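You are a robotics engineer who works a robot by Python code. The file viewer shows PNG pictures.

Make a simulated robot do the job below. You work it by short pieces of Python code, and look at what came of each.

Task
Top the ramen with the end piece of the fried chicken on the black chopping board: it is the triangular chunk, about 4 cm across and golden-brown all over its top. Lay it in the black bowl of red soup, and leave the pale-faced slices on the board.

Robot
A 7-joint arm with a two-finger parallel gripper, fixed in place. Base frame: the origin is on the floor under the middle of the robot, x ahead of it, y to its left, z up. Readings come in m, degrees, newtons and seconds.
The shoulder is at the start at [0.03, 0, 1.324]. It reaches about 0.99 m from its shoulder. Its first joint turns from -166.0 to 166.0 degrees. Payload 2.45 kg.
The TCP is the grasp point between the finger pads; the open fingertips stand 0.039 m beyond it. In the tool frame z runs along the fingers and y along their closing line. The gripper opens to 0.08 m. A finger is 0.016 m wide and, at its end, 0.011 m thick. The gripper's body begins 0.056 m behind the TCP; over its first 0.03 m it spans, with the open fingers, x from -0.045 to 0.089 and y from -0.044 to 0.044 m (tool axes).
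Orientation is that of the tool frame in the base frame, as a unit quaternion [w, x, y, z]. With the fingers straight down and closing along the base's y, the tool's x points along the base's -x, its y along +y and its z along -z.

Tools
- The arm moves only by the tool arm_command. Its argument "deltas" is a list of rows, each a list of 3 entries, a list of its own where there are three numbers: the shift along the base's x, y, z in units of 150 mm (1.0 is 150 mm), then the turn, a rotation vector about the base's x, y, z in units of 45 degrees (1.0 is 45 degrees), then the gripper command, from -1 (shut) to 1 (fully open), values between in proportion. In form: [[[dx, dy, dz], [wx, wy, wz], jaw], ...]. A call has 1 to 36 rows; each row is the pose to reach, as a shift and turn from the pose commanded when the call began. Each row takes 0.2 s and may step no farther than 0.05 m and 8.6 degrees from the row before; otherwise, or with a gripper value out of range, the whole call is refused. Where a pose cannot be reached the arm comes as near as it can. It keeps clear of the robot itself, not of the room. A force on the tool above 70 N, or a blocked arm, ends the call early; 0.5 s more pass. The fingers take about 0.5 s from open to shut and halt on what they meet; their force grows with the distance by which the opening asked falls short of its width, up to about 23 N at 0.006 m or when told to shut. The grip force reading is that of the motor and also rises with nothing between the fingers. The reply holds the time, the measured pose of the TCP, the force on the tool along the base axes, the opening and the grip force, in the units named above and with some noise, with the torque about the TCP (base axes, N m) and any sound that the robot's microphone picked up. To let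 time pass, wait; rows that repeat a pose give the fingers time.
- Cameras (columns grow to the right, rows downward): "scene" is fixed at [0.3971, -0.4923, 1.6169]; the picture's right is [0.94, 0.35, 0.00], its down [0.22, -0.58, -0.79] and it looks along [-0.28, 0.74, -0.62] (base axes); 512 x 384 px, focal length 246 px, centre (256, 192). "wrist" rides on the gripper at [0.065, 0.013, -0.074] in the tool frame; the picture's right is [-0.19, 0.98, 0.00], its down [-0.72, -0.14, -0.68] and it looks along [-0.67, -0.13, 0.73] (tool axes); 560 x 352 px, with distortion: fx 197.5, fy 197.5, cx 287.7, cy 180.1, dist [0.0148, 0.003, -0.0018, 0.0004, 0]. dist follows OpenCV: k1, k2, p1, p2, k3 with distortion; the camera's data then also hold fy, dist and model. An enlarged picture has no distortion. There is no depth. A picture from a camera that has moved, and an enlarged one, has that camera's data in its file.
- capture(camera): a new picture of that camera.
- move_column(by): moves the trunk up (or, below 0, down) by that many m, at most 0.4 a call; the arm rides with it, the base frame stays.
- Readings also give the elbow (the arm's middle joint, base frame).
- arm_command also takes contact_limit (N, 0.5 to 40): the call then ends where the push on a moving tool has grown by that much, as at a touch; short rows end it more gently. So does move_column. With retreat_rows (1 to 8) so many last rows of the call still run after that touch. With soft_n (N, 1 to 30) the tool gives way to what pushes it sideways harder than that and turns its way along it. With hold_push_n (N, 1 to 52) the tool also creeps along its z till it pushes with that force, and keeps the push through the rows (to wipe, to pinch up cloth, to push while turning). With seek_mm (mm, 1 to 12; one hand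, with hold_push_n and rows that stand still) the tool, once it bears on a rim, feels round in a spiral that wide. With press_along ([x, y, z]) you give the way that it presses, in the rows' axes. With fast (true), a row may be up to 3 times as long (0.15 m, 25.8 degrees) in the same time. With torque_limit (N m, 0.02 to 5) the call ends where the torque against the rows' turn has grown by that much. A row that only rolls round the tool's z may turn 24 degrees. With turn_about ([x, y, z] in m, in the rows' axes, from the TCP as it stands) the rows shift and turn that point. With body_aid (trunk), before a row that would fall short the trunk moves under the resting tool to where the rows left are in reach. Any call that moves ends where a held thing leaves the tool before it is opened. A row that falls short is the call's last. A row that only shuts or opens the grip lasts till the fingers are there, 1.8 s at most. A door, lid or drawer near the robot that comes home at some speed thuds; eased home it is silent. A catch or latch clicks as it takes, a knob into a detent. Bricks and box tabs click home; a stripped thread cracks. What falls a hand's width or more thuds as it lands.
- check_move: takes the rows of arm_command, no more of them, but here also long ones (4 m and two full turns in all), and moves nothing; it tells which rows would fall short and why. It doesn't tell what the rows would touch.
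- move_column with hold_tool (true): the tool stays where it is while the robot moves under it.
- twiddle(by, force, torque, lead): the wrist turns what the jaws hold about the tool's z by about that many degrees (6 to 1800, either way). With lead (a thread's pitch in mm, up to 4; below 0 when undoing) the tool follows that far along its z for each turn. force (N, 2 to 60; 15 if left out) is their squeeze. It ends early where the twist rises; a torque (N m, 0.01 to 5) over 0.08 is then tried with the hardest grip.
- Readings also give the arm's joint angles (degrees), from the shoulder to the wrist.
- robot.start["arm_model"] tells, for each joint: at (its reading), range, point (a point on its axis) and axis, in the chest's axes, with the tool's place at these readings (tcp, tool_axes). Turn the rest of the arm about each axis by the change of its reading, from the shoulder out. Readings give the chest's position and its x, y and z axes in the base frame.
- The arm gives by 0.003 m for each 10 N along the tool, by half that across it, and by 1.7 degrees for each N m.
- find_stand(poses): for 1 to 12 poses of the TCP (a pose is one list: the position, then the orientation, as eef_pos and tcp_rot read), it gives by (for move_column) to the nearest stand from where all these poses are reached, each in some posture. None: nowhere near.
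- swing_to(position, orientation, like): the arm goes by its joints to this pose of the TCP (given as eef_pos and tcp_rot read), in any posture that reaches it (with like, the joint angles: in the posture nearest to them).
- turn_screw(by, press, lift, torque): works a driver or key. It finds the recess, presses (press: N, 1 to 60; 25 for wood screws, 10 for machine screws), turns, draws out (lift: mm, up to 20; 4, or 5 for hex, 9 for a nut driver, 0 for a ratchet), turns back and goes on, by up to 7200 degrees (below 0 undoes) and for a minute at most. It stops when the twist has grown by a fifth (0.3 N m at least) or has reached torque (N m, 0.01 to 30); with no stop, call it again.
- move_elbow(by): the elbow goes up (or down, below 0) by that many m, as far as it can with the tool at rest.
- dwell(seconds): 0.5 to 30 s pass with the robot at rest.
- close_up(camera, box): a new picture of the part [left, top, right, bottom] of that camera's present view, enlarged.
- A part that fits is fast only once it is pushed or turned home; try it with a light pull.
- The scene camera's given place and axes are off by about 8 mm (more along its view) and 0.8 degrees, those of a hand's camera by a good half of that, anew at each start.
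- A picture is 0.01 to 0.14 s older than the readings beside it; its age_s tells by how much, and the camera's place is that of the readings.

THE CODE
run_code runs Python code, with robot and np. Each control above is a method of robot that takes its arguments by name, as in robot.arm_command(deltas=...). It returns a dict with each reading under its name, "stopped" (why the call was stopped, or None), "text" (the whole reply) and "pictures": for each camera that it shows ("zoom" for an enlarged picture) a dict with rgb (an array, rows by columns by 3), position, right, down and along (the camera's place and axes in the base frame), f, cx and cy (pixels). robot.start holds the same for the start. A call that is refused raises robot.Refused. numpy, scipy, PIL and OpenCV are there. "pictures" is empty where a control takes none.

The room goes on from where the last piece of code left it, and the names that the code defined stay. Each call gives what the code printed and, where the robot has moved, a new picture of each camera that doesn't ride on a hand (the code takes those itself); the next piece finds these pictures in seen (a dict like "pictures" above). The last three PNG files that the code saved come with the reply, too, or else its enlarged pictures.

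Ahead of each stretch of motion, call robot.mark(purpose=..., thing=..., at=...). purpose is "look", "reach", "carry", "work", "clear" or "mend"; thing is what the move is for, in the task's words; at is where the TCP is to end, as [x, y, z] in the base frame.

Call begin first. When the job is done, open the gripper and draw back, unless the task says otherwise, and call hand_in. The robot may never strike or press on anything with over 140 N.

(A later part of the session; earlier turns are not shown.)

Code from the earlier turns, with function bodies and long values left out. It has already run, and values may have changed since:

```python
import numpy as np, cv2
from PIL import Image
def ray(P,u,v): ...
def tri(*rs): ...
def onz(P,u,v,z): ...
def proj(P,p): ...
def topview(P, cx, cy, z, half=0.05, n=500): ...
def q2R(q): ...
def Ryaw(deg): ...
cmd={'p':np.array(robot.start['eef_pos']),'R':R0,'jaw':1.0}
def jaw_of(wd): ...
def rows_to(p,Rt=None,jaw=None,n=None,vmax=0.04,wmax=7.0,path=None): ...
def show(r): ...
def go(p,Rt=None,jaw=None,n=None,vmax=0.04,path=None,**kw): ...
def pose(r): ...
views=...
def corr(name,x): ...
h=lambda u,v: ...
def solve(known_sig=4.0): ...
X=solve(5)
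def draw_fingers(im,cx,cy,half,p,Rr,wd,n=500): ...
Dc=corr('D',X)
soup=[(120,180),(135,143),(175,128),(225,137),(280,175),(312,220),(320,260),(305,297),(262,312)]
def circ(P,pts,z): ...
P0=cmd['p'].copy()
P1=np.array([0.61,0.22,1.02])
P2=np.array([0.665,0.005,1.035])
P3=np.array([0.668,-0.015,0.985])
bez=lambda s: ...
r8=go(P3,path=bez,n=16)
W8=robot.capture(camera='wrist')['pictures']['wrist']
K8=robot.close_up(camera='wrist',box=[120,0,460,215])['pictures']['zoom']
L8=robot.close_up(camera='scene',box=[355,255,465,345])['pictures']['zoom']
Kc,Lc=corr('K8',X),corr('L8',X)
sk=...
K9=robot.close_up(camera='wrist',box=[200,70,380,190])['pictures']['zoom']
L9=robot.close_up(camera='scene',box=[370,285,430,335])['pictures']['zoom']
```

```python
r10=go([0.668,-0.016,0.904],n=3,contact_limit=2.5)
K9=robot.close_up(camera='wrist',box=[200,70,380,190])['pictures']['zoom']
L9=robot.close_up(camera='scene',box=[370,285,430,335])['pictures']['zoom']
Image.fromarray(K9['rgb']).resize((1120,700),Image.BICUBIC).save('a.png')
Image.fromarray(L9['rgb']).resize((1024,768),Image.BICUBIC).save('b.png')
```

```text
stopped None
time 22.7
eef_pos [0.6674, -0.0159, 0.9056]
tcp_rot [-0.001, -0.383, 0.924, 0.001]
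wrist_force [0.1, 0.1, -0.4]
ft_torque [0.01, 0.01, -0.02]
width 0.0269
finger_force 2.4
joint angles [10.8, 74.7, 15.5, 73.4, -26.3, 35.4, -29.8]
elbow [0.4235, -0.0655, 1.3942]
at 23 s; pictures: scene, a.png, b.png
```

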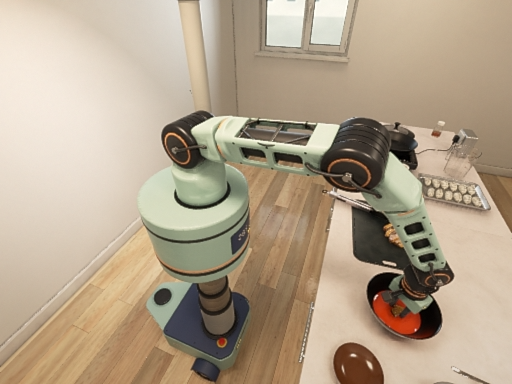

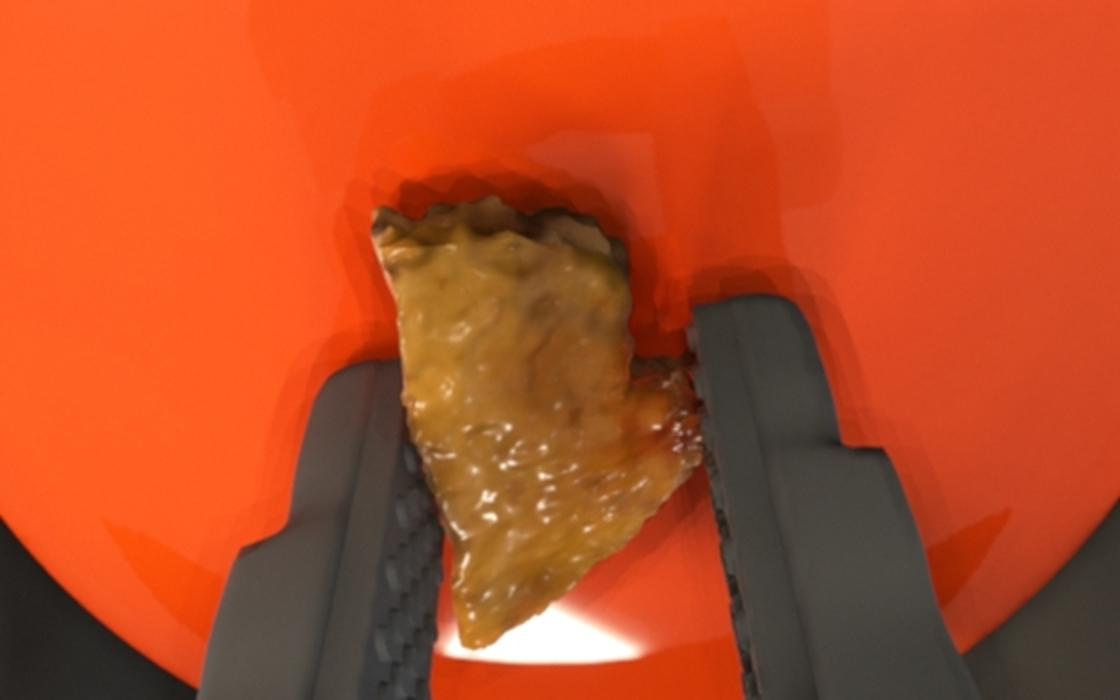

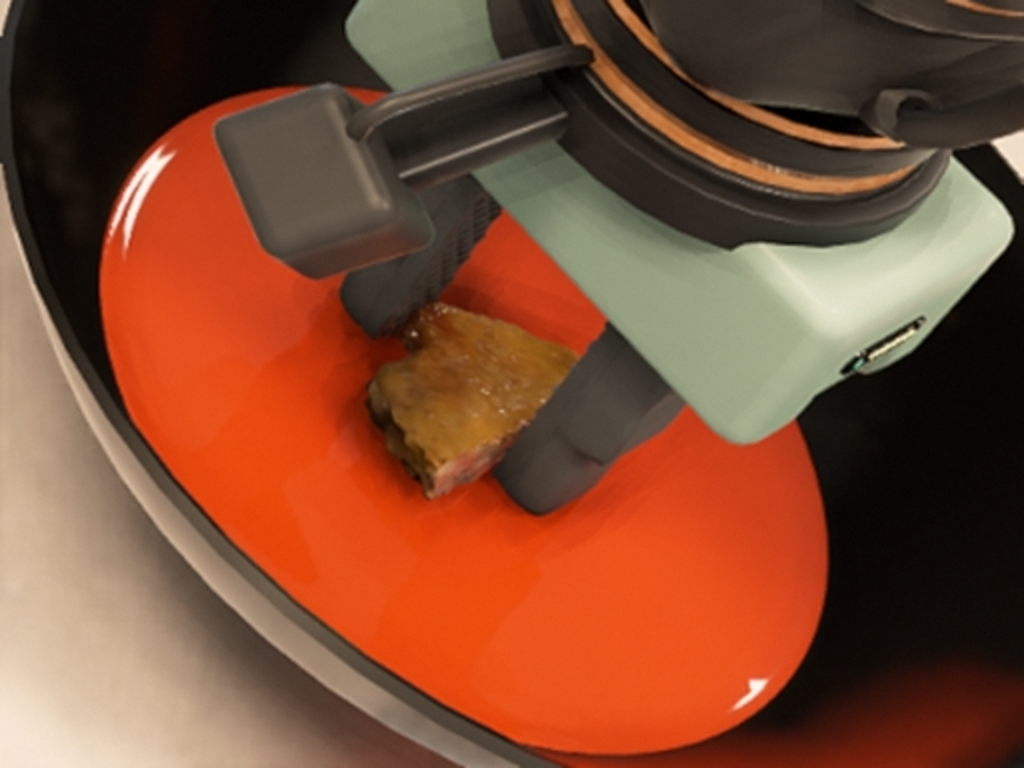

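```python
robot.mark(purpose='clear',thing='end piece of the fried chicken',at=[0.655,-0.016,1.06])
rows=[[[0,0,0],[0,0,0],jaw_of(wd)] for wd in (0.034,0.042,0.050)]
r11=robot.arm_command(deltas=rows);cmd['jaw']=jaw_of(0.05);show(r11)
K11=robot.close_up(camera='wrist',box=[200,70,380,190])['pictures']['zoom']
P0=cmd['p'].copy();P1=P0+[0,0,0.06];P2=P0+[0,0,0.11];P3=np.array([0.655,-0.016,1.06])
r12=go(P3,jaw=1.0,path=bez,n=9)
K12=robot.close_up(camera='wrist',box=[150,0,420,170])['pictures']['zoom']
L12=robot.close_up(camera='scene',box=[355,262,455,350])['pictures']['zoom']
Image.fromarray(K11['rgb']).resize((1120,700),Image.BICUBIC).save('a.png')
Image.fromarray(K12['rgb']).resize((1120,700),Image.BICUBIC).save('b.png')
Image.fromarray(L12['rgb']).resize((1024,768),Image.BICUBIC).save('c.png')
print(r11['text']);print(r12['text'])
```

```text
stopped None
time 23.6
eef_pos [0.669, -0.0158, 0.9061]
tcp_rot [-0.001, -0.383, 0.924, 0.001]
wrist_force [0.0, -0.1, -0.1]
ft_torque [-0.01, 0.01, 0.0]
width 0.0495
finger_force 0.8
joint angles [10.8, 74.8, 15.6, 73.2, -26.3, 35.5, -29.8]
elbow [0.425, -0.0628, 1.3942]
stopped None
time 25.9
eef_pos [0.6549, -0.0159, 1.0623]
tcp_rot [0.0, -0.383, 0.924, -0.001]
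wrist_force [-0.5, 0.0, 0.0]
ft_torque [-0.01, 0.02, 0.02]
width 0.0792
finger_force 0.1
joint angles [14.3, 56.1, 19.8, 85.7, -24.6, 42.3, -29.5]
elbow [0.3801, -0.0742, 1.5171]
time: 23.6
eef_pos: [0.669, -0.0158, 0.9061]
tcp_rot: [-0.001, -0.383, 0.924, 0.001]
wrist_force: [0.0, -0.1, -0.1]
mean force: [-0.17, 0.01, -0.18]
ft_torque: [-0.01, 0.01, 0.0]
width: 0.0495
finger_force: 0.8
joint angles: [10.8, 74.8, 15.6, 73.2, -26.3, 35.5, -29.8]
elbow: [0.425, -0.0628, 1.3942]
joints allow a turn about the tool's z of: [250.0, -160.0]
trunk travel left (down, up): [-0.353, 0.187]
chest position: [-0.0002, 0.0001, 1.3244]
chest axes: [[1.0, 0.0001, -0.0004], [-0.0001, 1.0, 0.0], [0.0004, 0.0, 1.0]]
time: 25.9
eef_pos: [0.6549, -0.0159, 1.0623]
tcp_rot: [0.0, -0.383, 0.924, -0.001]
wrist_force: [-0.5, 0.0, 0.0]
ft_torque: [-0.01, 0.02, 0.02]
width: 0.0792
finger_force: 0.1
joint angles: [14.3, 56.1, 19.8, 85.7, -24.6, 42.3, -29.5]
elbow: [0.3801, -0.0742, 1.5171]
joints allow a turn about the tool's z of: [260.0, -170.0]
trunk travel left (down, up): [-0.353, 0.187]
chest position: [0.0004, 0.0001, 1.3215]
chest axes: [[1.0, 0.0001, -0.0003], [-0.0001, 1.0, 0.0], [0.0003, 0.0, 1.0]]
at 26 s; pictures: scene, a.png, b.png, c.png
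```

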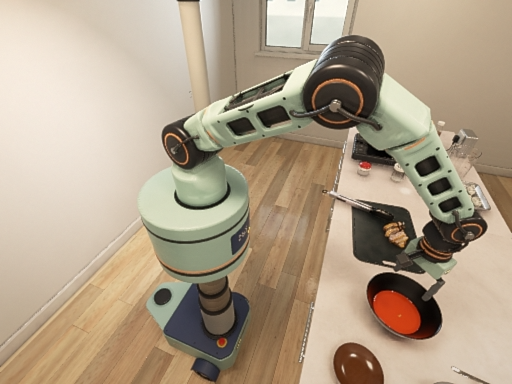

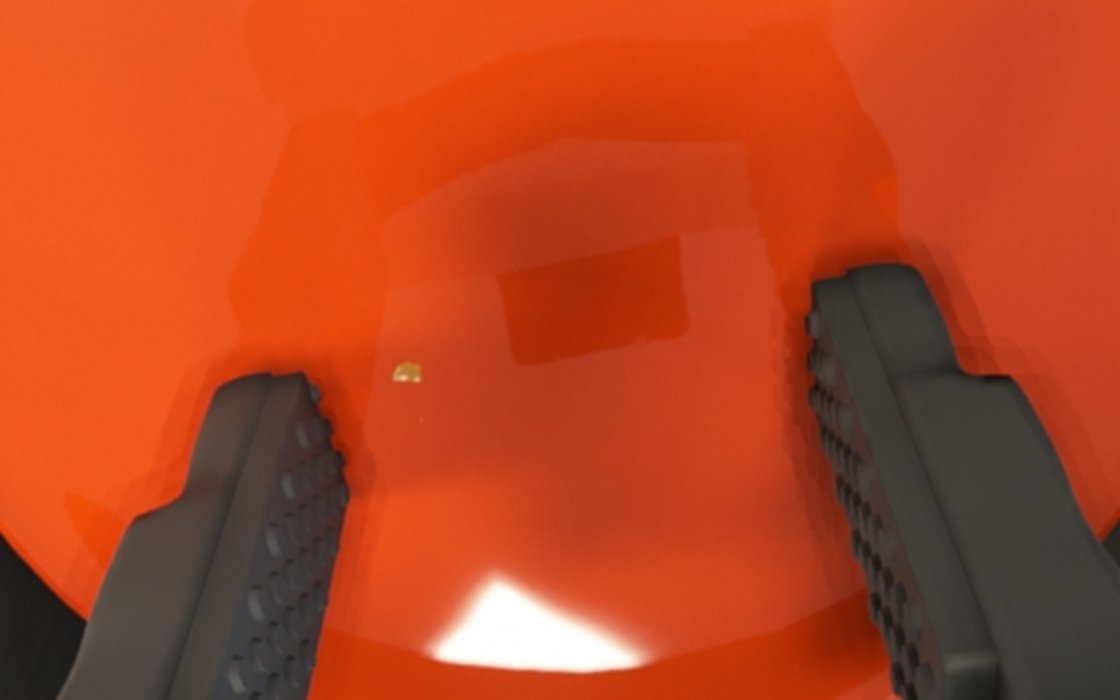

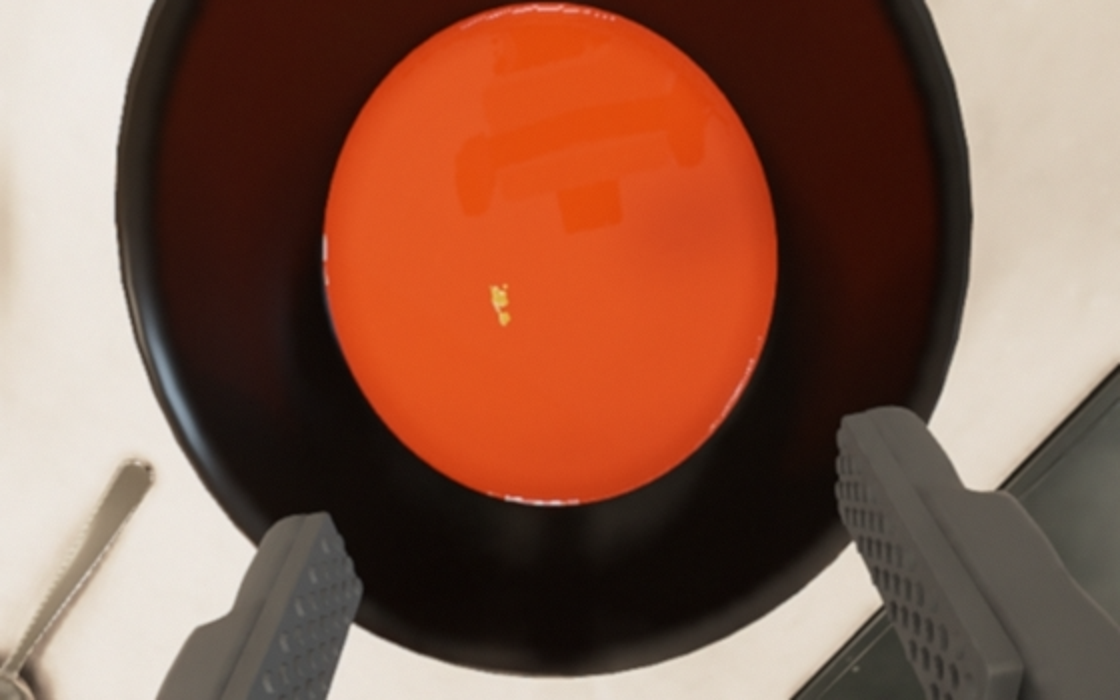

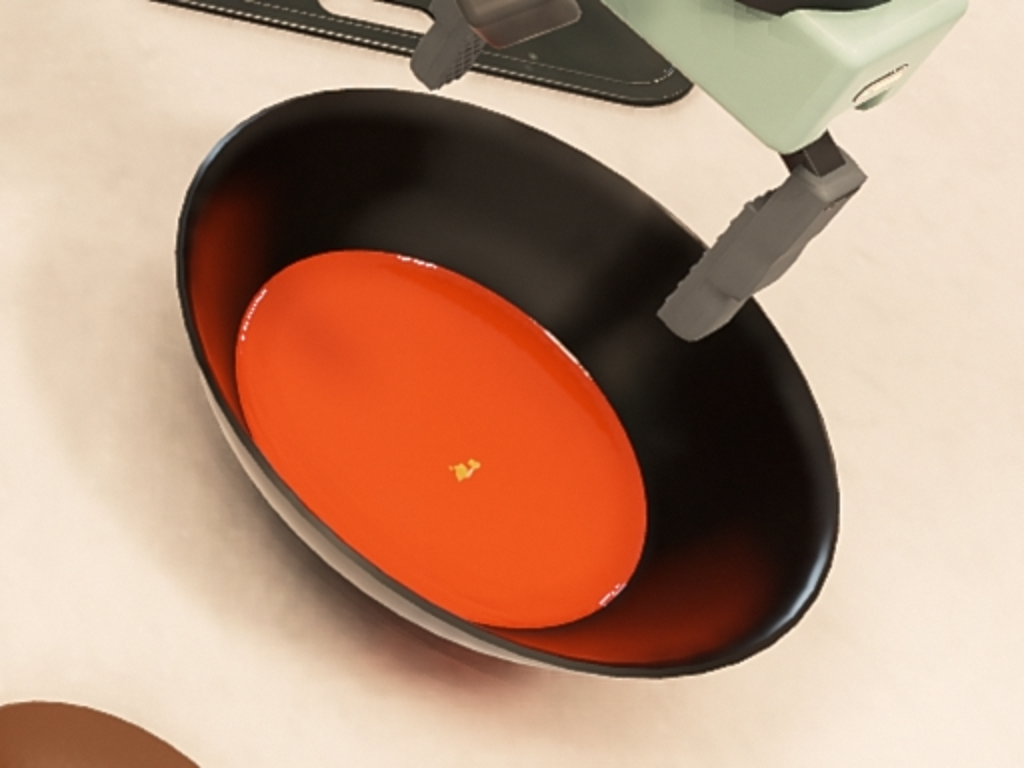

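```python
Z=robot.close_up(camera='scene',box=[340,190,440,280])['pictures']['zoom']
Z2=robot.close_up(camera='wrist',box=[150,0,420,170])['pictures']['zoom']
Image.fromarray(np.hstack([a0 for a0 in (Z['rgb'],)])).resize((1024,768),Image.BICUBIC).save('a.png')
Image.fromarray(Z2['rgb']).save('b.png')
Image.fromarray(robot.capture(camera='wrist')['pictures']['wrist']['rgb']).resize((1120,704),Image.BICUBIC).save('c.png')
```

```text
at 26 s; pictures: a.png, b.png, c.png
```

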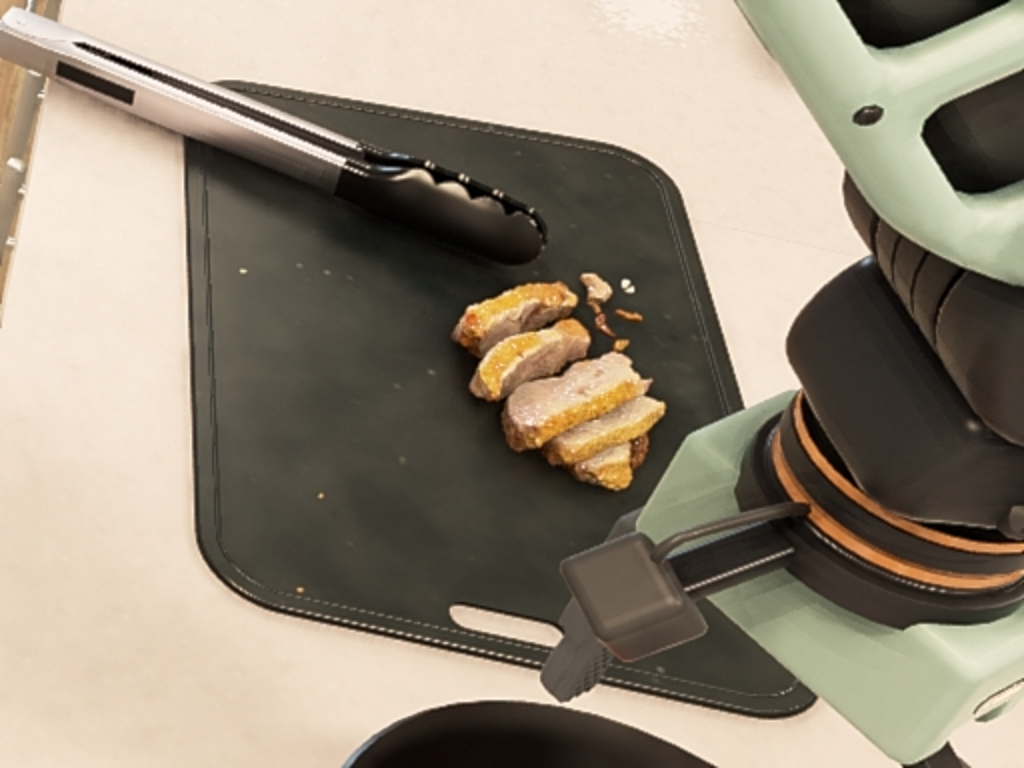

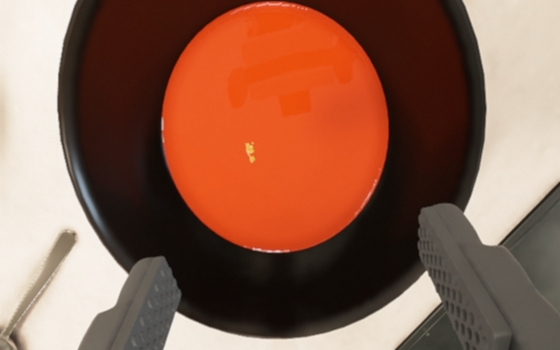

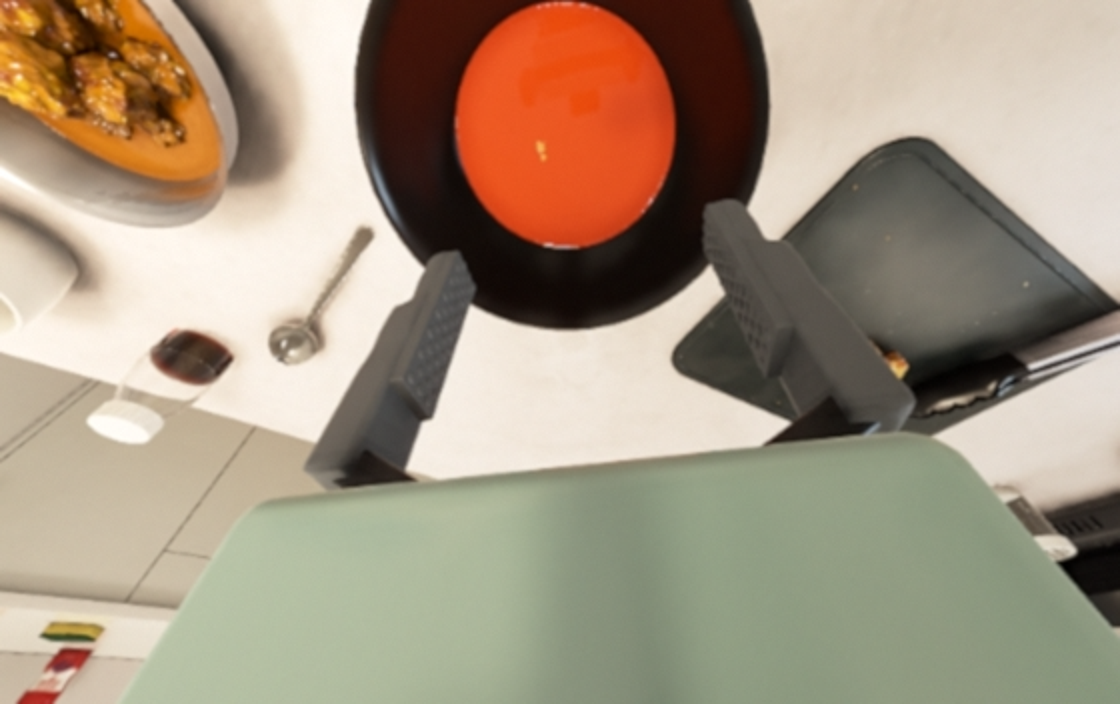

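Request:
hand_in()

```text
Handed in.
```

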